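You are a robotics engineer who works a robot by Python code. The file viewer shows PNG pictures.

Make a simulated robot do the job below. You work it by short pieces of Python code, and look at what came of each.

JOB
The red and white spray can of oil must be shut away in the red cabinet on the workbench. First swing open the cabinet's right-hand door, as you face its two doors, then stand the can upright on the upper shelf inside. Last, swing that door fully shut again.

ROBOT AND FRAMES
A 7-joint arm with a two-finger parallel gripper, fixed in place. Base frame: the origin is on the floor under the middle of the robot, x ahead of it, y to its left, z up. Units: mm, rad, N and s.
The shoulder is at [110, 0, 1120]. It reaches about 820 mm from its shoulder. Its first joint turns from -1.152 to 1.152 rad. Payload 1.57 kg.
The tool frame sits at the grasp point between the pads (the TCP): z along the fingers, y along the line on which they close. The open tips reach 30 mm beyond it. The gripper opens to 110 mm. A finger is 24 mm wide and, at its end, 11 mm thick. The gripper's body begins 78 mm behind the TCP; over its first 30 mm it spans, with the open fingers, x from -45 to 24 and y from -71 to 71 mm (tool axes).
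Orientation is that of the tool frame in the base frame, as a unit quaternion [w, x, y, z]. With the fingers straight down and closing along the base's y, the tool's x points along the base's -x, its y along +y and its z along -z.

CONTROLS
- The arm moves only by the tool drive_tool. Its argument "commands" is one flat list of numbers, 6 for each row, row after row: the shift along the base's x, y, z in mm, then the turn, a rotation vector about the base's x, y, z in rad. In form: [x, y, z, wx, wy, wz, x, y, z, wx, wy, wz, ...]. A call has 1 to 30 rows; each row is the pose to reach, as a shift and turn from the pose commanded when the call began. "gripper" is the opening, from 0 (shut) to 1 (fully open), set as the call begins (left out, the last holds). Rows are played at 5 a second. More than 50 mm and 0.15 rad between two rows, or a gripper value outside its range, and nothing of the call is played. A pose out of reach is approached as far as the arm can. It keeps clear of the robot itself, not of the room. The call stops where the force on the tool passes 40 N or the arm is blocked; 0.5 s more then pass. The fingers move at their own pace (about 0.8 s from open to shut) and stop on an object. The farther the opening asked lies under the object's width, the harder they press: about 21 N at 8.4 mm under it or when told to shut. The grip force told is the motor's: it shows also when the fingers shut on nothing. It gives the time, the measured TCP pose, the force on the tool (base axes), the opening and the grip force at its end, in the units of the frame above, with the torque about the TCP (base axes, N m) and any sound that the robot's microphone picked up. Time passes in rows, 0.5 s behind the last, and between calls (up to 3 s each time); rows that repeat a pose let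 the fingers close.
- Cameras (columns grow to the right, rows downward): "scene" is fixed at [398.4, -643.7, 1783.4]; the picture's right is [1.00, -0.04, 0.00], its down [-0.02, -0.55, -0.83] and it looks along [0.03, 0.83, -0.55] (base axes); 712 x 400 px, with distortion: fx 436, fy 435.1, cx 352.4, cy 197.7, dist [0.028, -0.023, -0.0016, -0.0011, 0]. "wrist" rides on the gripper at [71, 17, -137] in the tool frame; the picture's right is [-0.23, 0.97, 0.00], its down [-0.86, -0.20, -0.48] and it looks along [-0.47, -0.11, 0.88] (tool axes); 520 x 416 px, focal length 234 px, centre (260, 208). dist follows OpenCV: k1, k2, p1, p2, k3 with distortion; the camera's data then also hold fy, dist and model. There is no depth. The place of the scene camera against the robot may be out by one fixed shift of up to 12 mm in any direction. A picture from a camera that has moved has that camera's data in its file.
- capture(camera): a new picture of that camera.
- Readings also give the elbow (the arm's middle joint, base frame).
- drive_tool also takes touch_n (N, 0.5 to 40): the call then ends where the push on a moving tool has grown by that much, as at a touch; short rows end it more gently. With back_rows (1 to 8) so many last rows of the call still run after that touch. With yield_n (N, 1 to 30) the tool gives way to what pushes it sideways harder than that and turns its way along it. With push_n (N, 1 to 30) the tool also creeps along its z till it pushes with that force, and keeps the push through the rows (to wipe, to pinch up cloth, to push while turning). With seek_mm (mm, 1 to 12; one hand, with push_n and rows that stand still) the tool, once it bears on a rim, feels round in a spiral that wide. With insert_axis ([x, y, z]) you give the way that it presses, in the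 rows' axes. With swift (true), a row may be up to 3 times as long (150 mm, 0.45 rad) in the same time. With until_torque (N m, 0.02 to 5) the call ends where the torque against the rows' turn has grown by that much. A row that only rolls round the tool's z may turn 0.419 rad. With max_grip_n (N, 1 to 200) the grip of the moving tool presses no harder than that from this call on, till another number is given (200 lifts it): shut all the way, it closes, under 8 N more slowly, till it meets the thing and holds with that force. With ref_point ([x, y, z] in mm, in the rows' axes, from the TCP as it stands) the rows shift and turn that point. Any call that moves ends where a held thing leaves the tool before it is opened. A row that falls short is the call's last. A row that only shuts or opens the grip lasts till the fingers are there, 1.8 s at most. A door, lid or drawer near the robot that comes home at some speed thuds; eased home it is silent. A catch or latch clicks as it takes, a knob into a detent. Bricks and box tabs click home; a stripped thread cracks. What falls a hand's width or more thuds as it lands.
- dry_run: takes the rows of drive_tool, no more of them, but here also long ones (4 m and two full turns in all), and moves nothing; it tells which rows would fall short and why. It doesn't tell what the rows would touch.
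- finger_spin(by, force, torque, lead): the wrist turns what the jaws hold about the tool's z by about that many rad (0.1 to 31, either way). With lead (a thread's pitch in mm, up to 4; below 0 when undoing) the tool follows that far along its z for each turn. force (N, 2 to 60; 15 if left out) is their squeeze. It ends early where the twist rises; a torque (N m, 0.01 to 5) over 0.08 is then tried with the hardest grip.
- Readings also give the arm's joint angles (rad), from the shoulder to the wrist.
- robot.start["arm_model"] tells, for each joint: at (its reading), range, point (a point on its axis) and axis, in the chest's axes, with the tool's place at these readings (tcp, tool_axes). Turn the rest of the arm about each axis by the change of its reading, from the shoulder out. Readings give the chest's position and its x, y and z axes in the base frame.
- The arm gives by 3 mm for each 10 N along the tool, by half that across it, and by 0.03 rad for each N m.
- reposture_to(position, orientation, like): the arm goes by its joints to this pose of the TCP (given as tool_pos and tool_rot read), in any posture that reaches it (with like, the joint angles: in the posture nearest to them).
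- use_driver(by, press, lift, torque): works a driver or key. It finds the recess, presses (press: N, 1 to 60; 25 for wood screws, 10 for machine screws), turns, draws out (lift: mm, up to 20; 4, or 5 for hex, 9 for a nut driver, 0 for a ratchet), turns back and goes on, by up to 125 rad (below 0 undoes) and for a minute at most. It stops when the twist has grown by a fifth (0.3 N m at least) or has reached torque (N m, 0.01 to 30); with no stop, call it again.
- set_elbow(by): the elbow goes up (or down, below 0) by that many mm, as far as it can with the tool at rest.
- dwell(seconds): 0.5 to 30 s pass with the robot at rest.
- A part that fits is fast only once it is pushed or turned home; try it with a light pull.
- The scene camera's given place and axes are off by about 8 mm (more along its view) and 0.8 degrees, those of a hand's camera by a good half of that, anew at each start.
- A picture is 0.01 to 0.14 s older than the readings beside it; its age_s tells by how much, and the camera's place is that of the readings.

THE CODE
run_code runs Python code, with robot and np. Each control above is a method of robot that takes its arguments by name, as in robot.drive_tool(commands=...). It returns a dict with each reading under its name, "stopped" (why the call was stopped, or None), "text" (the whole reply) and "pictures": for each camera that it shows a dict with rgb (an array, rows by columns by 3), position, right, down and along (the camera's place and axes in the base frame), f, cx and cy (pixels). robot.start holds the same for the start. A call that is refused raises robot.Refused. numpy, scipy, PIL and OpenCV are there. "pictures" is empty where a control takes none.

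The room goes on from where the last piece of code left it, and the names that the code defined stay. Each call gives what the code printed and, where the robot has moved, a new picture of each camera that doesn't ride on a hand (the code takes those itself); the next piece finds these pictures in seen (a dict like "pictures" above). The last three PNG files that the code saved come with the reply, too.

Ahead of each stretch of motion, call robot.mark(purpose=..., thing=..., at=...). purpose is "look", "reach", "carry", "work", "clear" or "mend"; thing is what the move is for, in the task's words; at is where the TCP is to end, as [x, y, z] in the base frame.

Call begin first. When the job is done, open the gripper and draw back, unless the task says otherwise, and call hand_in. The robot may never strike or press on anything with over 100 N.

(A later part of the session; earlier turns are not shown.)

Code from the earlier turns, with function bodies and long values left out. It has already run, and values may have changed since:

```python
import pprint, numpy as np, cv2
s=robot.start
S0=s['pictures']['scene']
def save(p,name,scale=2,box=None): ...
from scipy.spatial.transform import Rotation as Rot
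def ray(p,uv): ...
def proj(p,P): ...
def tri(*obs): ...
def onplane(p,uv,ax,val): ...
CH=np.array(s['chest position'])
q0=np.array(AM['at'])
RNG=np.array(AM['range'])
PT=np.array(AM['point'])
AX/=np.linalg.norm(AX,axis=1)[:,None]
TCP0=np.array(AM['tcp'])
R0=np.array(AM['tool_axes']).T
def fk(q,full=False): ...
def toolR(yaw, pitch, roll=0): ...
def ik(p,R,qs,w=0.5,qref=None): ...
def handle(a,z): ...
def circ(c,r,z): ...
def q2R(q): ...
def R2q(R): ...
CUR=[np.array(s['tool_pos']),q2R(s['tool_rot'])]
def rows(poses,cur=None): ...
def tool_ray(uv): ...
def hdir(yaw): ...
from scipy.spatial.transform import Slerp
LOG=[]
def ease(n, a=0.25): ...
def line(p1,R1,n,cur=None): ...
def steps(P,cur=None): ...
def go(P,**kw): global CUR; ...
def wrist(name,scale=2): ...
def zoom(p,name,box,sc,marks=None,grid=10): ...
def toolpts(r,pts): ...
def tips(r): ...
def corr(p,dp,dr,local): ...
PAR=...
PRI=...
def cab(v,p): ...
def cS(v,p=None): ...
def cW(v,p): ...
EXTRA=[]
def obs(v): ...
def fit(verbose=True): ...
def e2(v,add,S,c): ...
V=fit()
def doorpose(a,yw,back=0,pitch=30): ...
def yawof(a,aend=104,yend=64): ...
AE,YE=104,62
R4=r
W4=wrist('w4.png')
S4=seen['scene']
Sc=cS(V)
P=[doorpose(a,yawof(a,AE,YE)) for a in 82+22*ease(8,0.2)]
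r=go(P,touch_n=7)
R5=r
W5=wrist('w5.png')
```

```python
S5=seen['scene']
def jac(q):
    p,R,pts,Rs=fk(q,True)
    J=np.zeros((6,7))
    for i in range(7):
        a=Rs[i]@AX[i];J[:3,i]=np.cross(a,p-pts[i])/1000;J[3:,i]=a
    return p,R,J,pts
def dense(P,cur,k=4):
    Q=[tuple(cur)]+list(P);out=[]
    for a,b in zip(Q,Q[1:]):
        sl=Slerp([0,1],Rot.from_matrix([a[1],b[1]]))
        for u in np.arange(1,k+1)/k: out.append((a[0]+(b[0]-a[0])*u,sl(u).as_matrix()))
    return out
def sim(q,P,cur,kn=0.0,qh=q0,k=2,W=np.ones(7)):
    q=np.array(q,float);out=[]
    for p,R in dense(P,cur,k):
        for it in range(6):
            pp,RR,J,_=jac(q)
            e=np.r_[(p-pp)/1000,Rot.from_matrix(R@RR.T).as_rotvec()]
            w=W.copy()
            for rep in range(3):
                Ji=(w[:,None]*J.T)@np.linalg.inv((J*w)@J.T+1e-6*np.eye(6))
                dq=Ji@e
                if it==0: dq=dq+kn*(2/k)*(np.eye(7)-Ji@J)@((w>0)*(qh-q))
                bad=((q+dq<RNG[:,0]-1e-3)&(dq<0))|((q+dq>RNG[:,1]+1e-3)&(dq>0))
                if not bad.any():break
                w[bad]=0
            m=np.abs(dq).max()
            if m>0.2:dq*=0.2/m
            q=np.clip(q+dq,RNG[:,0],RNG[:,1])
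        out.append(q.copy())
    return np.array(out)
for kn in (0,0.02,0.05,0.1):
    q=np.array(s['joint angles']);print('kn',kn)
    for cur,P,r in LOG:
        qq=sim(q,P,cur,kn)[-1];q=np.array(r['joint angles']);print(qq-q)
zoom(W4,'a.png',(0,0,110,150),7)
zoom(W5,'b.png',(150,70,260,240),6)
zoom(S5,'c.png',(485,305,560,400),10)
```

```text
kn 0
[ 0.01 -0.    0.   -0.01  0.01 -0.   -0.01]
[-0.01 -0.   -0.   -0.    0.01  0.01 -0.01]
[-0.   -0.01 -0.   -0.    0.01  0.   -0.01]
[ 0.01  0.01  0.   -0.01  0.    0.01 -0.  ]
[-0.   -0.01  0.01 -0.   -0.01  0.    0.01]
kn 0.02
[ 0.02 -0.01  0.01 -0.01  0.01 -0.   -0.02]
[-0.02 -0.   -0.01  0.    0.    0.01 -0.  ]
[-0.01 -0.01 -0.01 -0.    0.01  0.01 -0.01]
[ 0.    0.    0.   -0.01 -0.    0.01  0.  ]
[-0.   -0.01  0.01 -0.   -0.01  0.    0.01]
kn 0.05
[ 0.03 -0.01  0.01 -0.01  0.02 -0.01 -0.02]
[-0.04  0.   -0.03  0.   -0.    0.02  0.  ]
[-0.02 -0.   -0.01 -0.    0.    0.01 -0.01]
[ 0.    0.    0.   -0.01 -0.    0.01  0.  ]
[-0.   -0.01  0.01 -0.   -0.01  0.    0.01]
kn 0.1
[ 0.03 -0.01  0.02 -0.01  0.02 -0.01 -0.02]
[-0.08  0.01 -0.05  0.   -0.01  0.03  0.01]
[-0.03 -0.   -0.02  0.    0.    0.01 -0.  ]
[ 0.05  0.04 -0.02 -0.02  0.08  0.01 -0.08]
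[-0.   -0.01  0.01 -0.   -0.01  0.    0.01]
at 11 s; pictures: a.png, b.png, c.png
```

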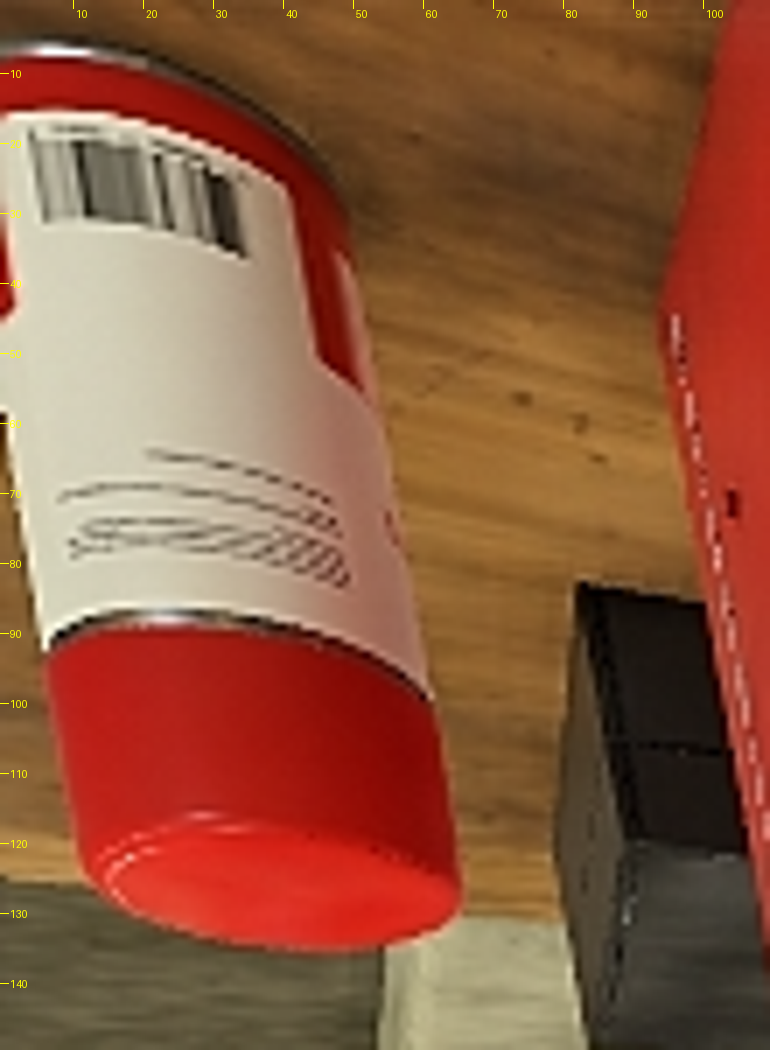

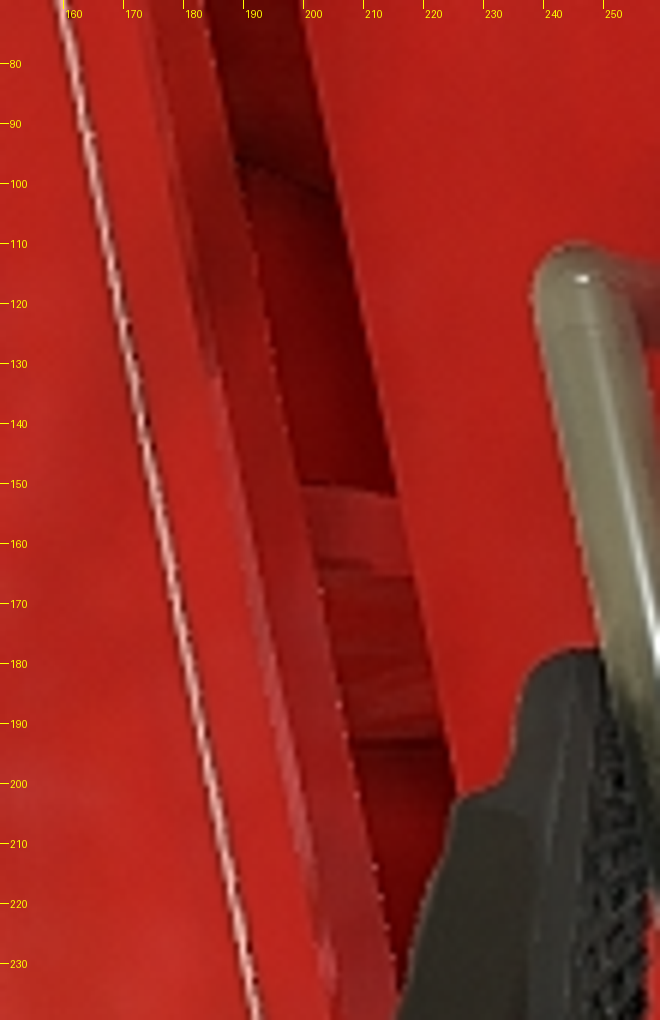

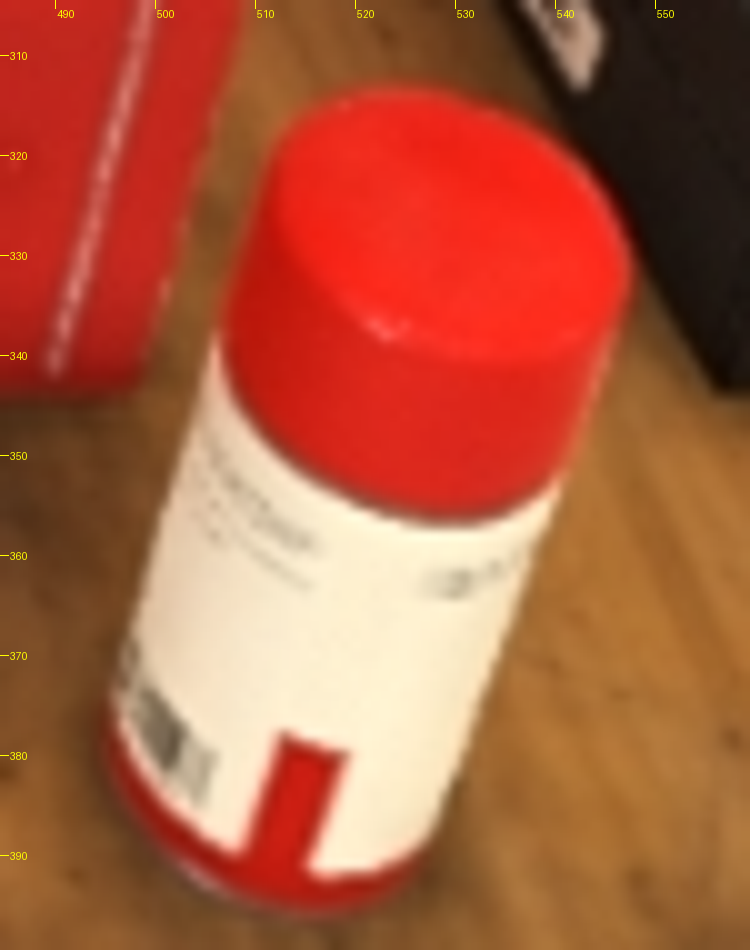

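```python
PAR.update(V);PAR.update(cx=732,cy=-95,cr=32,ch=170,cc=120,shx=25,shz=1255,sht=18,wl=150,da4=np.radians(82),da5=np.radians(104))
def rimres(cam,uv,c,r,z):
    t=np.linspace(0,2*np.pi,241);pp=proj(cam,np.c_[c[0]+r*np.cos(t),c[1]+r*np.sin(t),np.full(241,z)])
    return segres(pp,uv)
def segres(pp,uv):
    a=pp[:-1];d=pp[1:]-a;u=np.clip(((np.array(uv)-a)*d).sum(1)/(d*d).sum(1),0,1)
    e=a+u[:,None]*d-uv;i=np.argmin((e*e).sum(1));n=np.array([-d[i,1],d[i,0]])/np.linalg.norm(d[i])
    return np.array([e[i]@n,0])
def silres(cam,uv,c,r):
    o,d=ray(cam,uv);n=np.array([-d[1],d[0]])/np.linalg.norm(d[:2])
    return np.array([(abs((np.array(c)-o[:2])@n)-r)*cam['f']/np.linalg.norm(np.array(c)-o[:2]),0])
_obs=obs
LINES=[]
def obs(v):
    O=_obs(v)
    for e in LINES:e(v,O)
    return O
def l1(v,O):
    S=cS(v);A=cW(v,W4);B=cW(v,W5);c=(v['cx'],v['cy']);r=v['cr'];zt=v['zt']
    for uv in ((8,6),(25,8.5),(40,17.5),(47,25.5)):O.append(('cb4',rimres(A,uv,c,r,zt),0.8))
    for uv in ((515,395.7),(505,393.3),(523,394)):O.append(('cbS',rimres(S,uv,c,r,zt),0.7))
    for uv in ((10,89),(25,87),(45,90.5),(57,96.5)):O.append(('cc4',rimres(A,uv,c,r,zt+v['cc']),0.8))
    for uv in ((530,356.7),(520,354.8),(511,348),(537,355)):O.append(('ccS',rimres(S,uv,c,r,zt+v['cc']),0.7))
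    for uv in ((45,135.3),(28,133.8),(60,133),(18,130)):O.append(('ct4',rimres(A,uv,c,r-2,zt+v['ch']),1))
    for uv in ((524,313),(535,316),(543,321.5),(516,315)):O.append(('ctS',rimres(S,uv,c,r-2,zt+v['ch']),1))
    for uv in ((0,61),(5.5,90),(53.5,55),(60.5,95)):O.append(('cs4',silres(A,uv,c,r),0.7))
    for uv in ((504,345),(496.5,372),(539.5,356),(528.5,386)):O.append(('csS',silres(S,uv,c,r),0.7))
    for uv in ((35,75),(30,45)):O.append(('cs5',silres(B,uv,c,r),1.5))
    ln=lambda a,b:np.array([cab(v,a),cab(v,b)])
    for uv in ((202,163),(218,165.3)):O.append(('sh5',segres(proj(B,ln((v['shx'],-150,v['shz']),(v['shx'],150,v['shz']))),uv),0.8))
    for uv in ((200,150),(215,152)):O.append(('shb5',segres(proj(B,ln((v['shx'],-150,v['shz']-v['sht']),(v['shx'],150,v['shz']-v['sht']))),uv),0.8))
    for uv in ((209,193.7),(222,193)):O.append(('shw5',segres(proj(B,ln((20,v['wl'],v['shz']),(250,v['wl'],v['shz']))),uv),0.8))
    O.append(('shwS',segres(proj(S,ln((20,v['wl'],v['shz']),(250,v['wl'],v['shz']))),(400,160.7)),0.8))
    for uv in ((394.5,174),(399.5,195)):O.append(('shS',segres(proj(S,ln((v['shx'],-150,v['shz']),(v['shx'],150,v['shz']))),uv),0.8))
def e3(v,add,S,c):
    A=cW(v,W4);B=cW(v,W5);g=c(v['gx'],-v['gy'],0)
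    dr=lambda a,*p:g+Rot.from_euler('z',a).apply(c(*p)-g)
    add('4g',c(v['gx'],-v['gy'],v['gz1']),(A,(170,24)),(B,(188.5,27)),sg=1)
    add('4bB',c(v['bd'],-v['by'],v['zt']),(A,(93.5,43)),(B,(72.5,33)),sg=1.5)
    add('4Rb',dr(v['da4'],-v['so'],-v['hy'],v['z0']),(A,(246,118)));add('5Rb',dr(v['da5'],-v['so'],-v['hy'],v['z0']),(B,(246,118)))
    add('4c',dr(v['da4'],0,-2,v['dz1']),(S,(305,96.5)),sg=1.5);add('5c',dr(v['da5'],0,-2,v['dz1']),(S,(303,108.5)),sg=1.5)
    add('4d',dr(v['da4'],0,-2,v['dz0']),(S,(319,319.5)),sg=1.5);add('5d',dr(v['da5'],0,-2,v['dz0']),(S,(320,339.5)),sg=1.5)
LINES.append(l1);EXTRA.append(e3);PRI['wl']=(150,5)
V=fit();print(np.degrees([V['da4'],V['da5']]))
```

```text
sx=-4.015±3, sy=14.6±3.4, sz=-10.3±3.7, sa=-0.002301±0.0033, sb=-0.009248±0.0035, sc=-0.003714±0.0023, wx=-2.194±0.37, wy=-0.4357±0.66, wz=0.4472±0.88, wa=-0.001554±0.0028, wb=-0.003901±0.0023, wc=0.006443±0.0018, X=480.9±0.94, Y=169.0±0.46, yaw=0.003161±0.0038, hy=46.7±0.39, so=36.5±0.94, z0=1262.8±0.64, z1=1382.1±0.7, gy=150.0±0.63, gx=-0.6183±0.92, gz0=1051.4±1.9, gz1=1100.3±1.4, gz2=1420.7±1.7, gz3=1469.0±1.7, dy=147.8±1.4, dz0=999.0±2.8, dz1=1523.5±2, bx=19.7±1.4, by=168.5±1.3, zt=952.7±2.7, ztop=1549.5±2.1, bd=256.9±2.8, tw=11.4±0.38, tz=29.4±0.57, ry=54.5±1.1, rx=23.4±0.75, rz=-77.9±0.64, s1=25.2±0.47, s2=45.9±0.79, sz_=-86.0±0.75, cx=736.9±2.2, cy=-93.9±1.3, cr=32.2±0.44, ch=173.1±1.7, cc=126.0±1.4, shx=38.0±1.8, shz=1249.5±1.4, sht=17.6±1.2, wl=150.5±4, da4=1.428±0.01, da5=1.808±0.011
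[('t0c', [-1.1, -0.1]), ('t1c', [1.1, -0.5]), ('t1e', [2.6, -1.7]), ('t1f', [2.8, -1.2]), ('r', [-2.6, 0.6]), ('r', [-1.6, -0.3]), ('Lb', [-0.9, -1.7]), ('Lt', [0.6, 1.1]), ('gR1', [0.1, -1.1]), ('gR1', [-0.0, 1.3]), ('gR0', [0.0, 1.3]), ('dT', [0.3, -1.1]), ('bB', [-1.6, -0.6]), ('2Rb', [-0.8, 1.5]), ('2pRb', [-1.5, 0.9]), ('4g', [1.1, -1.5]), ('4bB', [-0.2, 1.6]), ('5Rb', [0.1, 1.5]), ('4c', [-2.0, 0.1]), ('5c', [-0.7, 1.6]), ('5d', [-1.7, 0.9]), ('cb4', [1.3, 0.0]), ('cs5', [1.0, 0.0]), ('shw5', [-5.0, 0.0]), ('shw5', [-1.8, 0.0])]
[ 81.79 103.58]
at 11 s; pictures: none, as the robot has not moved
```

```python
def skew(a): return np.array([[0,-a[2],a[1]],[a[2],0,-a[0]],[-a[1],a[0],0]])
KK=[skew(a) for a in AX];KK2=[k@k for k in KK]
def bfk(Q):
    n=len(Q);R=np.tile(np.eye(3),(n,1,1));t=np.zeros((n,3));pts=np.zeros((n,7,3));ax=np.zeros((n,7,3))
    for i in range(7):
        pts[:,i]=R@PT[i]+t+CH;ax[:,i]=R@AX[i]
        d=(Q[:,i]-q0[i])[:,None,None];Ri=np.eye(3)+np.sin(d)*KK[i]+(1-np.cos(d))*KK2[i]
        t=np.einsum('nij,nj->ni',R,PT[i]-Ri@PT[i])+t;R=R@Ri
    return R@TCP0+t+CH,R@R0,pts,ax
def btool(X):
    y=np.radians(X[...,3]);p=np.radians(X[...,4])
    z=np.stack([np.cos(y)*np.cos(p),np.sin(y)*np.cos(p),-np.sin(p)],-1);yy=np.stack([-np.sin(y),np.cos(y),0*y],-1)
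    return np.stack([np.cross(yy,z),yy,z],-1)
def bsim(q,X,its=3):
    n,T,_=X.shape;Q=np.tile(np.array(q,float),(n,1));Rs=btool(X);out=np.zeros((n,T,7));err=np.zeros((n,T));PP=np.zeros((n,T,7,3))
    for k in range(T):
        for it in range(its+1):
            p,R,pts,ax=bfk(Q)
            M=Rs[:,k]@R.transpose(0,2,1)
            e=np.c_[(X[:,k,:3]-p)/1000,0.5*np.stack([M[:,2,1]-M[:,1,2],M[:,0,2]-M[:,2,0],M[:,1,0]-M[:,0,1]],-1)]
            if it==its:break
            J=np.concatenate([np.cross(ax,p[:,None]-pts)/1000,ax],-1).transpose(0,2,1)
            w=np.ones((n,7))
            for rep in range(2):
                Jw=J*w[:,None,:]
                dq=np.einsum('nji,nj->ni',Jw,np.linalg.solve(Jw@J.transpose(0,2,1)+1e-5*np.eye(6),e[...,None])[...,0])
                bad=((Q+dq<RNG[:,0]-1e-3)&(dq<0))|((Q+dq>RNG[:,1]+1e-3)&(dq>0));w[bad]=0
                if not bad.any():break
            m=np.abs(dq).max(1,keepdims=True);dq*=np.minimum(1,0.2/(m+1e-9))
            Q=np.clip(Q+dq,RNG[:,0],RNG[:,1])
        out[:,k]=Q;PP[:,k]=pts;err[:,k]=np.linalg.norm(e[:,:3],axis=1)*1000+np.linalg.norm(e[:,3:],axis=1)*200
    return out,PP,err
def sdbox(P,lo,hi):
    c=(np.array(lo)+hi)/2;h=(np.array(hi)-lo)/2;d=np.abs(P-c)-h
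    return np.linalg.norm(np.maximum(d,0),axis=-1)+np.minimum(d.max(-1),0)
DOOR=103.8
HG=cab(V,[V['gx'],-V['gy'],0]);CAN=np.array([V['cx'],V['cy'],V['zt']])
def sdf(P,can=True,door=None,handle_=True):
    a=np.radians(DOOR if door is None else door);Rz=Rot.from_euler('z',a).as_matrix()
    L=(P-HG)@Rz
    D={'door':sdbox(L,[0,1,999],[19.5,149,1524]),
       'side':sdbox(P,[500,0.5,953],[738,19,1550]),'top':sdbox(P,[500,0.5,1521],[738,338,1550]),'low':sdbox(P,[519,0.5,953],[738,338,1250]),'low2':sdbox(P,[500,0.5,953],[738,338,1002]),
       'ldoor':sdbox(P,[480,169,999],[500,318,1524]),'lhandle':sdbox(P,[438,209,1257],[481,222,1388]),'table':sdbox(P,[445,-900,850],[1170,650,953]),
       'box':sdbox(P,[872,-5,953],[1080,350,1060]),'head':sdbox(P,[-50,-520,1330],[200,-330,1520])}
    if handle_:D['handle']=sdbox(L,[-42,97,1257],[0,109,1388])
    if can:
        d=np.stack([np.linalg.norm(P[...,:2]-CAN[:2],axis=-1)-32.2,np.abs(P[...,2]-CAN[2]-87)-87],-1)
        D['can']=np.linalg.norm(np.maximum(d,0),axis=-1)+np.minimum(d.max(-1),0)
    return D
def handpts(w):
    L=[]
    for z,t in ((30,11),(10,11),(-5,16),(-40,16),(-76,16)):
        for x in (-12,12):
            for sy in (-1,1):L+=[[x,sy*w/2,z,0],[x,sy*(w/2+t),z,0]]
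    for z in (-78,-98,-118,-135):
        for x in (-24,0,24):
            for y in (-55,0,55):L.append([x,y,z,0])
    L+=[[-45,y,z,0] for y in (-25,25) for z in (-100,-135)]+[[0,0,-160,43],[0,0,-190,40],[0,0,-215,40],[82,19,-147,24],[55,12,-160,12]]
    return np.array(L,float)
def clear(X,PP,w,held=None,**kw):
    Rs=btool(X);H=handpts(w)
    hp=X[...,None,:3]+np.einsum('ntij,kj->ntki',Rs,H[:,:3])
    sh,el,wr=PP[:,:,1],PP[:,:,3],PP[:,:,5]
    ap=np.stack([sh+(el-sh)*u for u in (0.4,0.55,0.7,0.85)]+[el]+[el+(wr-el)*u for u in (0.2,0.4,0.6,0.8)]+[wr],2)
    ar=np.array([45]*4+[58]+[50,45,45,45]+[50.])
    out={}
    for k,d in sdf(hp,**kw).items():out['hand-'+k]=(d-H[:,3]).min(-1)
    for k,d in sdf(ap,**kw).items():out['arm-'+k]=(d-ar).min(-1)
    if held is not None:
        dh,zb=held
        y=np.radians(X[...,3]);c=X[...,:3]+dh*np.stack([np.cos(y),np.sin(y),0*y],-1)
        t=np.linspace(0,2*np.pi,16,endpoint=False)
        O=np.array([[32.2*np.cos(a),32.2*np.sin(a),z-zb] for a in t for z in (0,87,173)])
        cp=c[...,None,:]+O
        for k,d in sdf(cp,**kw).items():out['can-'+k]=d.min(-1)
        rel=ap[...,:5,:]-c[...,None,:]
        d=np.stack([np.linalg.norm(rel[...,:2],axis=-1)-32.2,np.abs(rel[...,2]+zb-87)-87],-1)
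        out['can-arm']=(np.linalg.norm(np.maximum(d,0),axis=-1)-ar[:5]).min(-1)
    return out
from scipy.interpolate import BSpline
def basis(nc,u,k=3):
    k=min(k,nc-1);t=np.r_[[0]*k,np.linspace(0,1,nc-k+1),[1]*k]
    return BSpline(t,np.eye(nc),k)(np.clip(u,0,1))
def report(q,X,w,held=None,every=2,**kw):
    Q,PP,err=bsim(q,X[None]);C=clear(X[None],PP,w,held,**kw)
    for k in list(range(0,len(X)-1,every))+[len(X)-1]:
        best=sorted(C,key=lambda n:C[n][0,k])[:2];ab=min((n for n in C if n.startswith('arm')),key=lambda n:C[n][0,k])
        print(k,X[k].round(0),Q[0,k],'el',PP[0,k,3].round(0),'err',round(err[0,k],1),[(n,int(C[n][0,k])) for n in best+[ab]])
    return Q[0]
X0=np.r_[CUR[0],62,30];qn=np.array(R5['joint angles'])
def cangrasp(yaw,pitch,back=0,dh=8,zb=95):
    return np.r_[CAN+[0,0,zb]-(dh+back)*hdir(yaw),yaw,pitch]
Cp=np.array([X0,np.r_[CUR[0]-70*hdir(62),62,30],[420,-170,1280,45,28],cangrasp(15,20,170)+[0,0,50,0,0],cangrasp(15,20,90),cangrasp(15,20)])
X=basis(len(Cp),np.linspace(0,1,41))@Cp
report(qn,X,30);
```

```text
0 [ 384.  -48. 1328.   62.   30.] [-1.11 -0.63 -1.09  1.6   0.37  1.33 -1.11] el [  50. -178. 1400.] err 0.0 [('hand-handle', -2), ('hand-door', 0), ('arm-head', 73)]
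2 [ 373.  -73. 1326.   61.   30.] [-1.1  -0.67 -1.11  1.57  0.33  1.39 -1.12] el [  42. -188. 1392.] err 0.0 [('hand-handle', 6), ('hand-door', 22), ('arm-head', 49)]
4 [ 371.  -95. 1322.   60.   30.] [-1.1  -0.69 -1.14  1.55  0.31  1.41 -1.13] el [  39. -195. 1386.] err 0.0 [('hand-handle', 16), ('arm-head', 30), ('arm-head', 30)]
6 [ 375. -113. 1314.   58.   29.] [-1.1  -0.71 -1.18  1.54  0.29  1.39 -1.14] el [  37. -200. 1381.] err 0.0 [('arm-head', 18), ('hand-handle', 28), ('arm-head', 18)]
8 [ 384. -127. 1303.   54.   29.] [-1.11 -0.73 -1.22  1.56  0.27  1.34 -1.15] el [  37. -205. 1378.] err 0.0 [('arm-head', 10), ('hand-handle', 38), ('arm-head', 10)]
10 [ 398. -138. 1290.   51.   28.] [-1.12 -0.73 -1.26  1.6   0.26  1.25 -1.17] el [  38. -208. 1376.] err 0.2 [('arm-head', 7), ('hand-head', 50), ('arm-head', 7)]
12 [ 415. -146. 1274.   47.   28.] [-1.12 -0.57 -1.51  1.61  0.5   1.23 -1.41] el [  56. -173. 1404.] err 9.8 [('arm-head', 16), ('hand-head', 55), ('arm-head', 16)]
14 [ 433. -151. 1255.   43.   27.] [-1.12 -0.6  -1.5   1.67  0.5   1.08 -1.42] el [  53. -180. 1400.] err 27.5 [('arm-head', 19), ('hand-head', 64), ('arm-head', 19)]
16 [ 453. -154. 1234.   39.   26.] [-1.12 -0.63 -1.47  1.73  0.5   0.93 -1.43] el [  49. -187. 1394.] err 50.0 [('arm-head', 23), ('hand-head', 75), ('arm-head', 23)]
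18 [ 472. -154. 1212.   35.   25.] [-1.12 -0.67 -1.43  1.79  0.5   0.78 -1.44] el [  45. -196. 1387.] err 79.6 [('arm-head', 27), ('hand-head', 92), ('arm-head', 27)]
20 [ 493. -152. 1189.   31.   24.] [-1.12 -0.71 -1.39  1.85  0.5   0.64 -1.45] el [  40. -204. 1379.] err 109.6 [('arm-head', 32), ('hand-handle', 93), ('arm-head', 32)]
22 [ 513. -150. 1166.   27.   23.] [-1.12 -0.73 -1.4   2.02  0.58  0.47 -1.52] el [  38. -210. 1374.] err 95.3 [('arm-head', 50), ('hand-handle', 98), ('arm-head', 50)]
24 [ 534. -146. 1143.   24.   22.] [-1.12 -0.78 -1.34  2.05  0.58  0.34 -1.53] el [  32. -221. 1362.] err 140.6 [('arm-head', 50), ('hand-handle', 104), ('arm-head', 50)]
26 [ 554. -141. 1122.   21.   22.] [-1.12 -0.72 -1.45  2.01  0.98  0.39 -1.93] el [  39. -209. 1375.] err 193.4 [('arm-head', 58), ('hand-side', 106), ('arm-head', 58)]
28 [ 573. -137. 1103.   19.   21.] [-1.12 -0.68 -1.56  2.03  1.38  0.43 -2.35] el [  42. -202. 1381.] err 239.0 [('arm-head', 66), ('hand-low', 102), ('arm-head', 66)]
30 [ 593. -132. 1087.   17.   21.] [-1.12 -0.73 -1.55  2.03  1.52  0.36 -2.52] el [  37. -213. 1371.] err 277.3 [('arm-head', 59), ('hand-can', 84), ('arm-head', 59)]
32 [ 613. -127. 1073.   16.   20.] [-1.12 -0.85 -1.55  2.33  1.48  0.14 -2.52] el [  24. -239. 1342.] err 184.2 [('arm-head', 32), ('hand-can', 64), ('arm-head', 32)]
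34 [ 636. -121. 1062.   15.   20.] [-1.12 -0.85 -1.56  2.32  1.48  0.14 -2.52] el [  24. -239. 1341.] err 208.6 [('arm-head', 32), ('hand-can', 40), ('arm-head', 32)]
36 [ 663. -114. 1054.   15.   20.] [-1.12 -0.85 -1.56  2.32  1.48  0.14 -2.52] el [  24. -239. 1341.] err 236.0 [('hand-can', 14), ('arm-head', 32), ('arm-head', 32)]
38 [ 693. -106. 1049.   15.   20.] [-1.12 -0.85 -1.56  2.31  1.48  0.14 -2.52] el [  24. -239. 1341.] err 267.0 [('hand-can', -12), ('arm-head', 32), ('arm-head', 32)]
40 [ 729.  -96. 1048.   15.   20.] [-1.12 -0.85 -1.55  2.31  1.48  0.14 -2.52] el [  24. -239. 1342.] err 302.7 [('hand-can', -16), ('arm-head', 32), ('arm-head', 32)]
at 11 s; pictures: none, as the robot has not moved
```

```python
def toP(X): return [(x[:3].copy(),toolR(x[3],x[4])) for x in X]
Xs=basis(len(Cp),np.linspace(0,1,25)[1:])@Cp
print(robot.dry_run(commands=rows(toP(Xs)))['text'])
def postures(x,n=150,seed=0):
    rng=np.random.default_rng(seed);Q=RNG[:,0]+(RNG[:,1]-RNG[:,0])*rng.random((n,7))
    Rt=btool(np.array(x,float))
    for it in range(80):
        p,R,pts,ax=bfk(Q)
        e=np.c_[(x[:3]-p)/1000,Rot.from_matrix(Rt@R.transpose(0,2,1)).as_rotvec()*0.3]
        J=np.concatenate([np.cross(ax,p[:,None]-pts)/1000,ax*0.3],-1).transpose(0,2,1)
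        dq=np.einsum('nji,nj->ni',J,np.linalg.solve(J@J.transpose(0,2,1)+1e-4*np.eye(6),e[...,None])[...,0])
        dq*=np.minimum(1,0.3/(np.abs(dq).max(1,keepdims=True)+1e-9));Q=np.clip(Q+dq,RNG[:,0],RNG[:,1])
    ok=np.linalg.norm(e,axis=1)<3e-4
    return Q[ok],pts[ok]
xg=cangrasp(20,20)
Q,pts=postures(xg,120)
C=clear(np.tile(xg,(1,len(Q),1)),pts[None],90,can=False)
am=np.min([C[k][0] for k in C if k.startswith('arm')],0)
for i in np.argsort(Q[:,0]): print(Q[i],pts[i,3].round(0),int(am[i]))
```

```text
would fall short: row 8, 9, 10, 11, 12, 13, 14, 15, 16, 17, 18, 19, 20, 21, 22, 23, 24 (row 8: joint 1 at its end (1 is at the shoulder); short by 24.0 mm and 0.052 rad; another posture of the arm reaches the last pose)
[-0.27  1.6  -1.49  1.7  -0.33 -1.74  1.42] [ 442.   65. 1106.] -53
[-0.26  1.61 -1.82  1.57  2.86  1.73 -1.36] [ 442.   62. 1112.] -51
[-0.26  1.39 -1.23  1.73 -0.53 -1.62  1.16] [ 439.   62. 1172.] -52
[-0.26  1.36 -1.19  1.74 -0.55 -1.6   1.13] [ 438.   60. 1180.] -50
[-0.24  1.36 -1.48  1.52  2.58  1.58 -1.66] [ 438.   52. 1186.] -45
[-0.22  1.24 -1.04  1.75 -0.64 -1.51  1.  ] [ 431.   47. 1215.] -42
[-0.21  1.28 -1.34  1.5   2.48  1.51 -1.76] [ 433.   42. 1212.] -43
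[-0.19  1.18 -0.95  1.76 -0.69 -1.45  0.93] [ 427.   38. 1232.] -46
[-0.18  1.17 -0.92  1.76 -0.7  -1.43  0.91] [ 425.   34. 1238.] -49
[-0.14  1.96 -1.98  1.61  0.11 -1.77  1.92] [ 427.   21. 1004.] -62
[-0.13  1.1  -0.82  1.77 -0.74 -1.36  0.84] [ 419.   21. 1255.] -60
[-0.11  1.11 -1.03  1.48  2.3   1.33 -1.95] [ 419.   10. 1257.] -64
[-0.07  2.05 -2.49  1.69 -2.86  1.75 -0.73] [420.   6. 985.] -50
[-0.07  2.05 -2.49  1.69 -2.86  1.75 -0.73] [420.   6. 985.] -50
[-0.06  2.06 -2.51  1.69 -2.85  1.75 -0.71] [418.   3. 981.] -48
[-0.06  2.06 -2.51  1.69 -2.85  1.75 -0.71] [418.   3. 981.] -48
[-0.06  2.06 -2.51  1.69 -2.85  1.75 -0.71] [418.   3. 981.] -48
[-0.06  2.06 -2.51  1.69 -2.84  1.75 -0.71] [418.   3. 981.] -48
[-0.06  1.06 -0.91  1.47  2.24  1.27 -2.01] [ 413.   -4. 1271.] -52
[-0.04  1.01 -0.63  1.78 -0.8  -1.25  0.72] [ 408.   -3. 1279.] -53
[ 0.02  0.97 -0.53  1.78 -0.83 -1.18  0.66] [ 402.  -18. 1290.] -46
[ 0.02  0.97 -0.52  1.78 -0.83 -1.18  0.66] [ 402.  -18. 1290.] -46
[ 0.02  0.97 -0.52  1.78 -0.83 -1.18  0.66] [ 402.  -18. 1290.] -46
[ 0.04  0.96 -0.48  1.78 -0.84 -1.15  0.64] [ 399.  -24. 1294.] -50
[ 0.05  0.95 -0.47  1.78 -0.84 -1.14  0.63] [ 398.  -26. 1295.] -51
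[ 0.07  0.95 -0.44  1.78 -0.84 -1.13  0.61] [ 397.  -30. 1297.] -54
[ 0.09  0.96 -0.62  1.45  2.1   1.1  -2.13] [ 397.  -40. 1294.] -56
[ 0.1   0.93 -0.38  1.78 -0.85 -1.09  0.59] [ 393.  -37. 1301.] -59
[ 0.16  0.91 -0.29  1.79 -0.86 -1.04  0.54] [ 387.  -51. 1307.] -54
[ 0.2   0.92 -0.41  1.45  2.03  0.99 -2.2 ] [ 386.  -66. 1304.] -39
[ 0.22  0.89 -0.18  1.79 -0.87 -0.98  0.48] [ 381.  -65. 1311.] -39
[ 0.26  0.91 -0.31  1.44  1.99  0.93 -2.23] [ 381.  -79. 1307.] -26
[ 0.28  0.88 -0.09  1.79 -0.88 -0.93  0.44] [ 376.  -78. 1314.] -26
[ 0.3   0.9  -0.23  1.44  1.96  0.89 -2.26] [ 376.  -89. 1308.] -16
[ 0.34  0.9  -0.17  1.44  1.94  0.86 -2.27] [ 373.  -96. 1309.] -8
[ 0.36  0.87  0.04  1.79 -0.88 -0.86  0.37] [ 369.  -95. 1316.] -8
[ 0.41  0.9  -0.04  1.44  1.89  0.79 -2.31] [ 367. -112. 1309.] 8
[ 0.45  0.87  0.19  1.79 -0.88 -0.77  0.29] [ 360. -116. 1316.] 14
[ 0.48  0.87  0.24  1.79 -0.87 -0.74  0.26] [ 357. -121. 1316.] 20
[ 0.61  0.9   0.46  1.78 -0.84 -0.62  0.12] [ 345. -150. 1310.] 51
[ 0.64  0.93  0.37  1.43  1.75  0.56 -2.4 ] [ 346. -162. 1300.] 62
[ 0.65  0.94  0.38  1.43  1.74  0.55 -2.4 ] [ 345. -164. 1299.] 64
[ 0.66  0.91  0.53  1.78 -0.81 -0.57  0.06] [ 341. -161. 1307.] 62
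[ 0.69  0.93  0.59  1.78 -0.79 -0.54  0.01] [ 338. -168. 1304.] 70
[ 0.7   0.96  0.49  1.43  1.7   0.48 -2.43] [ 340. -178. 1293.] 79
[ 0.72  0.94  0.65  1.77 -0.77 -0.5  -0.04] [ 335. -176. 1301.] 78
[ 0.73  0.98  0.55  1.43  1.67  0.45 -2.43] [ 337. -184. 1290.] 84
[ 0.8   0.99  0.81  1.76 -0.66 -0.4  -0.22] [ 327. -196. 1290.] 94
[ 0.81  1.    0.83  1.75 -0.64 -0.38 -0.26] [ 326. -199. 1288.] 96
[ 0.83  2.06  2.47  1.45  1.07 -1.06  2.91] [ 330. -216.  981.] 46
[ 0.84  1.02  0.9   1.74 -0.56 -0.34 -0.37] [ 323. -207. 1282.] 100
[ 0.85  1.02  0.9   1.74 -0.56 -0.33 -0.37] [ 323. -207. 1282.] 100
[ 0.87  2.06  2.23  1.78 -2.28  1.05  0.21] [ 323. -219.  977.] 48
[ 0.87  2.06  2.23  1.78 -2.28  1.05  0.21] [ 323. -219.  977.] 48
[ 0.88  1.05  0.98  1.72 -0.44 -0.28 -0.52] [ 319. -216. 1274.] 105
[ 0.88  1.06  0.99  1.71 -0.41 -0.27 -0.56] [ 319. -218. 1272.] 106
[ 0.93  1.11  1.11  1.65 -0.1  -0.18 -0.94] [ 314. -231. 1258.] 109
[ 0.93  1.96  2.23  1.44  1.18 -0.9   3.  ] [ 318. -242. 1009.] 67
[ 0.94  1.13  1.14  1.62  0.07 -0.14 -1.13] [ 313. -235. 1253.] 108
[ 0.94  1.14  1.16  1.6   0.17 -0.12 -1.24] [ 313. -236. 1251.] 108
[ 0.95  1.15  1.17  1.56  0.34 -0.09 -1.42] [ 313. -239. 1247.] 109
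[ 0.95  1.17  1.14  1.47  0.89  0.01 -2.  ] [ 313. -242. 1241.] 110
[ 0.95  1.17  1.17  1.52  0.59 -0.05 -1.69] [ 312. -241. 1243.] 109
[1.04 1.35 1.16 1.54 2.68 0.07 2.31] [ 300. -272. 1184.] 123
[1.04 1.36 1.16 1.57 2.83 0.09 2.15] [ 300. -273. 1181.] 123
[1.04 1.36 1.16 1.57 2.86 0.1  2.11] [ 299. -273. 1180.] 123
[1.04 1.36 1.16 1.57 2.86 0.1  2.11] [ 299. -273. 1180.] 123
[ 1.06  1.74  1.7   1.78 -2.3   0.62  0.63] [ 297. -276. 1068.] 105
[ 1.06  1.71  1.66  1.78 -2.32  0.58  0.67] [ 296. -278. 1076.] 110
[ 1.06  1.43  1.26  1.69 -2.86  0.22  1.48] [ 295. -280. 1159.] 123
[ 1.06  1.43  1.26  1.69 -2.86  0.22  1.48] [ 295. -280. 1159.] 123
[ 1.06  1.43  1.26  1.69 -2.86  0.22  1.48] [ 295. -280. 1159.] 123
[ 1.06  1.43  1.26  1.69 -2.86  0.22  1.48] [ 295. -280. 1159.] 123
[ 1.07  1.43  1.27  1.69 -2.85  0.23  1.47] [ 295. -280. 1159.] 123
[ 1.08  1.51  1.38  1.74 -2.6   0.33  1.14] [ 294. -283. 1137.] 123
at 11 s; pictures: scene
```

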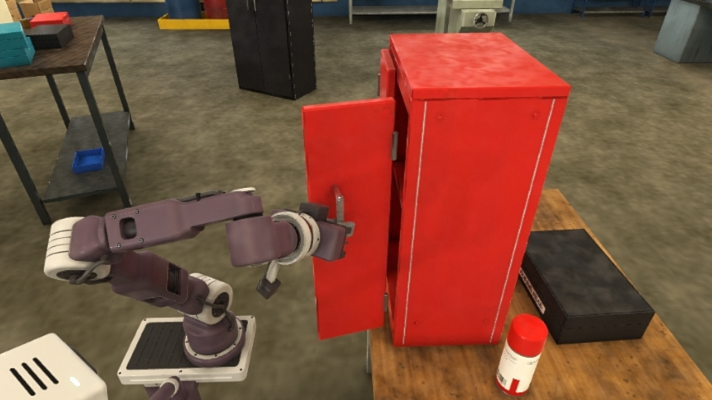

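```python
def clearQ(Q,w,held=None,**kw):
    p,Rs,PP,ax=bfk(Q);H=handpts(w)
    hp=p[:,None]+np.einsum('nij,kj->nki',Rs,H[:,:3])
    sh,el,wr=PP[:,1],PP[:,3],PP[:,5]
    ap=np.stack([sh+(el-sh)*u for u in (0.4,0.55,0.7,0.85)]+[el]+[el+(wr-el)*u for u in (0.2,0.4,0.6,0.8)]+[wr],1)
    ar=np.array([45]*4+[58]+[50,45,45,45]+[50.]);out={}
    for k,d in sdf(hp,**kw).items():out['hand-'+k]=(d-H[:,3]).min(-1)
    for k,d in sdf(ap,**kw).items():out['arm-'+k]=(d-ar).min(-1)
    return out,p,Rs,PP
def jreport(qa,qb,w,n=21,verbose=True,**kw):
    Q=qa+(qb-qa)*np.linspace(0,1,n)[:,None];C,p,Rs,PP=clearQ(Q,w,**kw)
    d=p[-1]-p[0];dev=np.linalg.norm(np.cross(p-p[0],d/np.linalg.norm(d)),axis=1)
    if verbose:
        for k in range(n):
            best=sorted(C,key=lambda m:C[m][k])[:3];z=Rs[k][:,2]
            print(k,p[k].round(0),'yaw %.0f pitch %.0f roll %.0f'%(np.degrees(np.arctan2(z[1],z[0])),-np.degrees(np.arcsin(z[2])),np.degrees(np.arcsin(Rs[k][2,1]))),'el',PP[k,3].round(0),'wr',PP[k,5].round(0),[(m,int(C[m][k])) for m in best])
    mn={m:C[m].min() for m in C};best=sorted(mn,key=mn.get)[:3]
    return int(dev.max()),int(np.linalg.norm(np.diff(p,axis=0),axis=1).sum()),[(m,int(mn[m])) for m in best]
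Xb=np.array([np.r_[CUR[0]-b*hdir(62),62,30] for b in np.linspace(0,55,8)])
qa=bsim(qn,Xb[None])[0][0,-1];print(qa)
for yaw,pitch,back,up in ((20,20,100,25),(30,25,100,30),(20,30,100,40),(20,20,160,50)):
    x=cangrasp(yaw,pitch,back)+[0,0,up,0,0]
    Q,pts=postures(x,150);m=(Q[:,0]>0.5)&(Q[:,1]<1.3)&(Q[:,4]<0.9);Q=Q[m];Q=Q[np.argsort(Q[:,0])][::3]
    print(x)
    for q in Q:print(q,jreport(qa,q,30,verbose=False))
```

```text
[-1.09 -0.7  -1.12  1.51  0.31  1.47 -1.12]
[ 635.45 -130.88 1072.68   20.     20.  ]
[ 0.53  0.69  0.02  2.12 -0.99 -1.01  0.29] (165, 536, [('arm-door', 8), ('arm-handle', 11), ('hand-handle', 16)])
[ 0.66  0.69  0.21  2.12 -0.98 -0.91  0.22] (152, 519, [('arm-handle', 9), ('arm-door', 12), ('hand-handle', 16)])
[ 0.91  0.74  0.57  2.11 -0.92 -0.7   0.05] (119, 484, [('arm-handle', -3), ('arm-door', 6), ('hand-handle', 16)])
[ 1.06  0.81  0.83  2.1  -0.81 -0.54 -0.12] (93, 472, [('arm-handle', -12), ('arm-door', -3), ('hand-handle', 1)])
[ 1.12  0.85  0.92  2.09 -0.74 -0.47 -0.22] (84, 477, [('arm-handle', -19), ('arm-door', -7), ('hand-handle', 0)])
[ 643.4  -147.94 1077.68   30.     25.  ]
[ 0.56  0.74 -0.1   1.88 -1.41 -1.04  0.59] (226, 655, [('arm-door', 8), ('arm-handle', 16), ('hand-handle', 23)])
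[ 0.85  0.76  0.34  1.88 -1.52 -0.77  0.56] (197, 611, [('arm-door', 13), ('arm-handle', 14), ('hand-handle', 22)])
[ 1.01  0.81  0.59  1.88 -1.59 -0.6   0.55] (176, 585, [('arm-handle', 4), ('arm-door', 5), ('hand-handle', 22)])
[ 1.12  0.88  0.77  1.88 -1.67 -0.47  0.57] (159, 571, [('arm-handle', -1), ('arm-door', 0), ('hand-handle', 22)])
[ 1.12  0.88  0.77  1.88 -1.67 -0.47  0.57] (159, 571, [('arm-handle', -1), ('arm-door', 0), ('hand-handle', 22)])
[ 635.45 -130.88 1087.68   20.     30.  ]
[ 0.57  0.59  0.1   2.05 -1.19 -0.72  0.52] (166, 532, [('arm-handle', 13), ('arm-door', 16), ('hand-handle', 20)])
[ 0.89  0.64  0.57  2.05 -1.13 -0.47  0.36] (126, 480, [('arm-handle', -1), ('arm-door', 7), ('hand-handle', 20)])
[ 0.94  0.66  0.65  2.04 -1.1  -0.42  0.31] (116, 469, [('arm-handle', -4), ('arm-door', 3), ('hand-handle', 19)])
[ 1.08  0.77  0.95  1.72  0.83  0.2  -1.66] (158, 569, [('hand-low', -39), ('arm-handle', -27), ('hand-handle', -13)])
[ 579.07 -151.4  1097.68   20.     20.  ]
[ 0.54  0.58 -0.17  2.26 -1.14 -1.16  0.34] (178, 518, [('hand-handle', 20), ('arm-head', 25), ('arm-door', 29)])
[ 0.68  0.57  0.03  2.26 -1.14 -1.06  0.3 ] (167, 503, [('hand-handle', 20), ('arm-head', 25), ('hand-door', 41)])
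[ 0.88  0.58  0.3   2.26 -1.12 -0.92  0.23] (150, 483, [('hand-handle', 20), ('arm-head', 25), ('arm-handle', 39)])
[ 1.12  0.63  0.62  2.26 -1.08 -0.74  0.13] (122, 459, [('hand-handle', 20), ('arm-handle', 24), ('arm-head', 25)])
[ 1.12  0.63  0.62  2.26 -1.08 -0.74  0.13] (122, 459, [('hand-handle', 20), ('arm-handle', 24), ('arm-head', 25)])
at 11 s; pictures: none, as the robot has not moved
```

```python
import itertools,time
t0=time.time();res=[]
for yaw,pitch,xyz in itertools.product((10,25),(20,32),((500,-170,1200),(540,-160,1150),(560,-155,1120),(520,-190,1150),(540,-170,1200))):
    x=np.r_[xyz,yaw,pitch].astype(float)
    Q,pts=postures(x,100);m=(Q[:,0]>0.55)&(Q[:,0]<1.08)&(Q[:,1]<1.2)&(Q[:,1]>0)&(np.abs(Q[:,4])<1.9);Q=Q[m];Q=Q[np.argsort(Q[:,0])]
    last=-9
    for q in Q:
        if q[0]-last<0.12: continue
        last=q[0]
        QQ=qa+(q-qa)*np.linspace(0.15,1,18)[:,None];C,p,Rs,PP=clearQ(QQ,30)
        mn={m:C[m].min() for m in C if 'head' not in m};b=min(mn,key=mn.get)
        dv,L,_=jreport(qa,q,30,verbose=False)
        res.append((x,q,dv,L,b,int(mn[b]),int(C['arm-head'].min())))
for r_ in res:
    if r_[5]>40: print(*r_)
print(time.time()-t0)
```

```text
[ 500. -170. 1200.   10.   20.] [ 0.88  0.15  0.04  2.42 -1.28 -0.98  0.58] 165 421 hand-handle 73 51
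[ 540. -160. 1150.   10.   20.] [ 0.71  0.32  0.04  2.42 -1.01 -0.97  0.35] 137 404 hand-handle 55 65
[ 560. -155. 1120.   10.   20.] [ 0.57  0.43 -0.04  2.4  -0.9  -1.03  0.26] 134 423 hand-handle 51 71
[ 520. -190. 1150.   10.   20.] [ 0.57  0.36 -0.31  2.4  -1.18 -1.14  0.43] 167 452 arm-door 70 57
[ 520. -190. 1150.   10.   20.] [ 0.82  0.34  0.01  2.4  -1.16 -1.03  0.39] 156 435 hand-handle 68 60
[ 520. -190. 1150.   10.   20.] [ 1.08  0.35  0.33  2.4  -1.14 -0.92  0.34] 141 418 hand-handle 60 65
[ 540. -170. 1200.   10.   20.] [ 0.71  0.22 -0.01  2.32 -1.2  -0.92  0.6 ] 156 422 hand-handle 67 55
[ 540. -170. 1200.   10.   20.] [ 0.96  0.22  0.27  2.32 -1.19 -0.85  0.57] 147 408 hand-handle 62 59
[ 540. -160. 1150.   10.   32.] [ 0.73  0.25  0.08  2.31 -1.28 -0.69  0.66] 154 436 hand-handle 61 59
[ 560. -155. 1120.   10.   32.] [ 0.7   0.34  0.16  2.3  -1.08 -0.66  0.49] 133 424 arm-handle 45 67
[ 520. -190. 1150.   10.   32.] [ 0.99  0.27  0.24  2.29 -1.42 -0.72  0.69] 168 462 hand-handle 70 57
[ 540. -170. 1200.   10.   32.] [ 0.56  0.18 -0.19  2.18 -1.56 -0.77  0.98] 195 506 arm-door 79 47
[ 540. -170. 1200.   10.   32.] [ 0.88  0.18  0.18  2.18 -1.58 -0.69  0.98] 188 494 arm-door 73 51
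[ 540. -160. 1150.   25.   20.] [ 0.9   0.43  0.09  2.24 -1.47 -1.08  0.5 ] 196 527 arm-door 71 61
[ 560. -155. 1120.   25.   20.] [ 1.08  0.55  0.42  2.23 -1.38 -0.89  0.37] 167 505 arm-door 49 74
[ 520. -190. 1150.   25.   20.] [ 0.59  0.49 -0.46  2.19 -1.53 -1.39  0.53] 231 591 arm-door 55 52
[ 520. -190. 1150.   25.   20.] [ 0.8   0.46 -0.18  2.19 -1.56 -1.25  0.53] 222 575 arm-door 77 54
[ 540. -170. 1200.   25.   20.] [ 0.7   0.35 -0.2   2.13 -1.57 -1.21  0.72] 224 570 arm-door 82 50
[ 540. -160. 1150.   25.   32.] [ 0.83  0.36  0.04  2.14 -1.7  -0.92  0.79] 217 577 arm-door 70 55
[ 560. -155. 1120.   25.   32.] [ 0.96  0.46  0.3   2.14 -1.61 -0.76  0.68] 193 547 arm-door 51 66
[ 520. -190. 1150.   25.   32.] [ 0.57  0.4  -0.43  2.1  -1.72 -1.18  0.76] 245 628 arm-door 65 47
[ 520. -190. 1150.   25.   32.] [ 0.7   0.39 -0.27  2.1  -1.74 -1.11  0.77] 241 621 arm-door 79 48
4.882476329803467
at 11 s; pictures: none, as the robot has not moved
```

```python
def ikq(x,qs,j=None):
    q=np.array(qs,float);Rt=btool(np.array(x,float))
    for it in range(100):
        p,R,pts,ax=bfk(q[None])
        e=np.r_[(x[:3]-p[0])/1000,Rot.from_matrix(Rt@R[0].T).as_rotvec()*0.3]
        J=np.concatenate([np.cross(ax[0],p[0]-pts[0])/1000,ax[0]*0.3],-1).T
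        if j is not None:J[:,j]=0
        dq=J.T@np.linalg.solve(J@J.T+1e-5*np.eye(6),e);dq*=min(1,0.2/(np.abs(dq).max()+1e-9));q=np.clip(q+dq,RNG[:,0],RNG[:,1])
    return q,np.linalg.norm(e)
xm=np.array([535,-165,1150,10,22.])
qm,e=ikq(xm,[0.9,0.33,0.2,2.4,-1.1,-0.9,0.35],0);print(qm,e)
print(jreport(qa,qm,30))
xg=cangrasp(10,22)
Cp=np.array([xm,cangrasp(10,22,130)+[0,-10,40,0,0],cangrasp(10,22,70),xg])
X=basis(4,np.linspace(0,1,21))@Cp
Qg=report(qm,X,95)
```

```text
[ 0.9   0.31  0.25  2.4  -1.05 -0.87  0.36] 3.014466988669381e-16
0 [ 358.  -96. 1328.] yaw 62 pitch 30 roll -0 el [  36. -197. 1384.] wr [ 262. -277. 1447.] [('arm-head', 25), ('hand-handle', 27), ('hand-door', 41)]
1 [ 372. -106. 1326.] yaw 51 pitch 34 roll -2 el [  24. -175. 1395.] wr [ 249. -259. 1459.] [('hand-handle', 22), ('arm-head', 36), ('hand-door', 55)]
2 [ 385. -119. 1326.] yaw 40 pitch 37 roll -5 el [  16. -153. 1405.] wr [ 240. -239. 1470.] [('hand-handle', 32), ('arm-head', 49), ('hand-door', 74)]
3 [ 398. -134. 1327.] yaw 28 pitch 39 roll -8 el [  12. -131. 1415.] wr [ 236. -220. 1477.] [('hand-handle', 53), ('arm-head', 65), ('hand-head', 88)]
4 [ 410. -150. 1328.] yaw 16 pitch 40 roll -13 el [  11. -109. 1424.] wr [ 236. -201. 1481.] [('hand-handle', 72), ('arm-head', 83), ('hand-door', 91)]
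5 [ 421. -166. 1331.] yaw 6 pitch 39 roll -17 el [  14.  -88. 1431.] wr [ 239. -184. 1482.] [('hand-handle', 70), ('hand-door', 96), ('arm-head', 101)]
6 [ 432. -180. 1334.] yaw -4 pitch 38 roll -21 el [  20.  -69. 1438.] wr [ 245. -168. 1480.] [('hand-handle', 69), ('hand-door', 97), ('arm-head', 117)]
7 [ 443. -193. 1336.] yaw -11 pitch 36 roll -25 el [  29.  -51. 1443.] wr [ 254. -156. 1475.] [('hand-handle', 71), ('hand-door', 96), ('arm-door', 111)]
8 [ 455. -204. 1337.] yaw -17 pitch 33 roll -29 el [  41.  -36. 1448.] wr [ 265. -146. 1467.] [('hand-handle', 70), ('arm-door', 97), ('hand-door', 98)]
9 [ 467. -213. 1335.] yaw -21 pitch 31 roll -32 el [  55.  -24. 1452.] wr [ 277. -140. 1456.] [('hand-handle', 67), ('arm-door', 86), ('hand-door', 96)]
10 [ 481. -220. 1330.] yaw -24 pitch 28 roll -34 el [  70.  -15. 1455.] wr [ 290. -136. 1443.] [('hand-handle', 68), ('arm-door', 78), ('hand-door', 90)]
11 [ 494. -224. 1321.] yaw -25 pitch 27 roll -36 el [  86.   -9. 1456.] wr [ 302. -136. 1428.] [('hand-handle', 72), ('arm-door', 74), ('arm-handle', 77)]
12 [ 507. -227. 1308.] yaw -24 pitch 26 roll -37 el [ 103.   -7. 1457.] wr [ 313. -139. 1410.] [('arm-handle', 68), ('arm-door', 70), ('hand-handle', 73)]
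13 [ 520. -228. 1291.] yaw -23 pitch 25 roll -36 el [ 120.   -8. 1457.] wr [ 322. -144. 1391.] [('arm-handle', 64), ('arm-door', 68), ('hand-handle', 72)]
14 [ 530. -226. 1270.] yaw -20 pitch 25 roll -34 el [ 137.  -12. 1456.] wr [ 329. -151. 1370.] [('arm-handle', 67), ('arm-door', 70), ('hand-handle', 76)]
15 [ 539. -222. 1247.] yaw -17 pitch 25 roll -31 el [ 152.  -20. 1454.] wr [ 334. -159. 1349.] [('arm-door', 69), ('arm-handle', 72), ('hand-handle', 81)]
16 [ 544. -216. 1223.] yaw -13 pitch 26 roll -27 el [ 165.  -30. 1452.] wr [ 336. -169. 1326.] [('arm-door', 73), ('arm-handle', 79), ('hand-handle', 88)]
17 [ 546. -207. 1199.] yaw -8 pitch 26 roll -22 el [ 177.  -44. 1448.] wr [ 335. -178. 1304.] [('arm-door', 80), ('arm-handle', 86), ('hand-handle', 93)]
18 [ 545. -195. 1178.] yaw -2 pitch 26 roll -16 el [ 186.  -59. 1444.] wr [ 332. -188. 1281.] [('arm-door', 86), ('hand-handle', 93), ('arm-handle', 95)]
19 [ 542. -181. 1161.] yaw 4 pitch 25 roll -8 el [ 192.  -77. 1438.] wr [ 326. -196. 1260.] [('hand-handle', 93), ('arm-door', 93), ('arm-handle', 105)]
20 [ 535. -165. 1150.] yaw 10 pitch 22 roll -0 el [ 195.  -95. 1432.] wr [ 319. -203. 1239.] [('hand-handle', 93), ('arm-door', 103), ('arm-handle', 116)]
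(133, 400, [('hand-handle', 22), ('arm-head', 25), ('hand-door', 41)])
0 [ 535. -165. 1150.   10.   22.] [ 0.9   0.31  0.25  2.4  -1.05 -0.87  0.36] el [ 195.  -95. 1432.] err 0.0 [('hand-handle', 93), ('hand-side', 102), ('arm-door', 103)]
2 [ 555. -154. 1132.   10.   22.] [ 0.82  0.37  0.26  2.39 -0.91 -0.85  0.26] el [ 216. -103. 1424.] err 0.0 [('arm-door', 89), ('hand-low', 91), ('arm-door', 89)]
4 [ 574. -145. 1115.   10.   22.] [ 0.75  0.44  0.27  2.36 -0.79 -0.84  0.18] el [ 238. -107. 1414.] err 0.0 [('arm-door', 75), ('hand-low', 81), ('arm-door', 75)]
6 [ 593. -136. 1100.   10.   22.] [ 0.68  0.5   0.27  2.32 -0.7  -0.84  0.12] el [ 258. -110. 1403.] err 0.0 [('arm-door', 63), ('arm-handle', 69), ('arm-door', 63)]
8 [ 612. -128. 1087.   10.   22.] [ 0.62  0.56  0.27  2.27 -0.63 -0.83  0.08] el [ 278. -110. 1392.] err 0.0 [('arm-door', 52), ('arm-handle', 57), ('arm-door', 52)]
10 [ 631. -121. 1075.   10.   22.] [ 0.57  0.61  0.27  2.21 -0.58 -0.82  0.05] el [ 295. -109. 1381.] err 0.0 [('arm-door', 43), ('arm-handle', 46), ('arm-door', 43)]
12 [ 650. -114. 1066.   10.   22.] [ 0.53  0.66  0.27  2.15 -0.54 -0.8   0.04] el [ 311. -107. 1370.] err 0.0 [('arm-handle', 34), ('arm-door', 36), ('arm-handle', 34)]
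14 [ 669. -109. 1058.   10.   22.] [ 0.49  0.71  0.26  2.08 -0.51 -0.78  0.03] el [ 324. -105. 1359.] err 0.0 [('arm-handle', 23), ('hand-can', 25), ('arm-handle', 23)]
16 [ 689. -104. 1052.   10.   22.] [ 0.45  0.75  0.26  2.   -0.49 -0.74  0.03] el [ 337. -101. 1349.] err 0.0 [('arm-handle', 13), ('hand-can', 17), ('arm-handle', 13)]
18 [ 709.  -99. 1049.   10.   22.] [ 0.42  0.78  0.26  1.92 -0.47 -0.7   0.04] el [ 347.  -98. 1340.] err 0.0 [('arm-handle', 4), ('hand-can', 15), ('arm-handle', 4)]
20 [ 729.  -95. 1048.   10.   22.] [ 0.39  0.82  0.26  1.83 -0.47 -0.65  0.05] el [ 357.  -94. 1330.] err 0.0 [('arm-handle', -3), ('hand-can', 15), ('arm-handle', -3)]
at 11 s; pictures: none, as the robot has not moved
```

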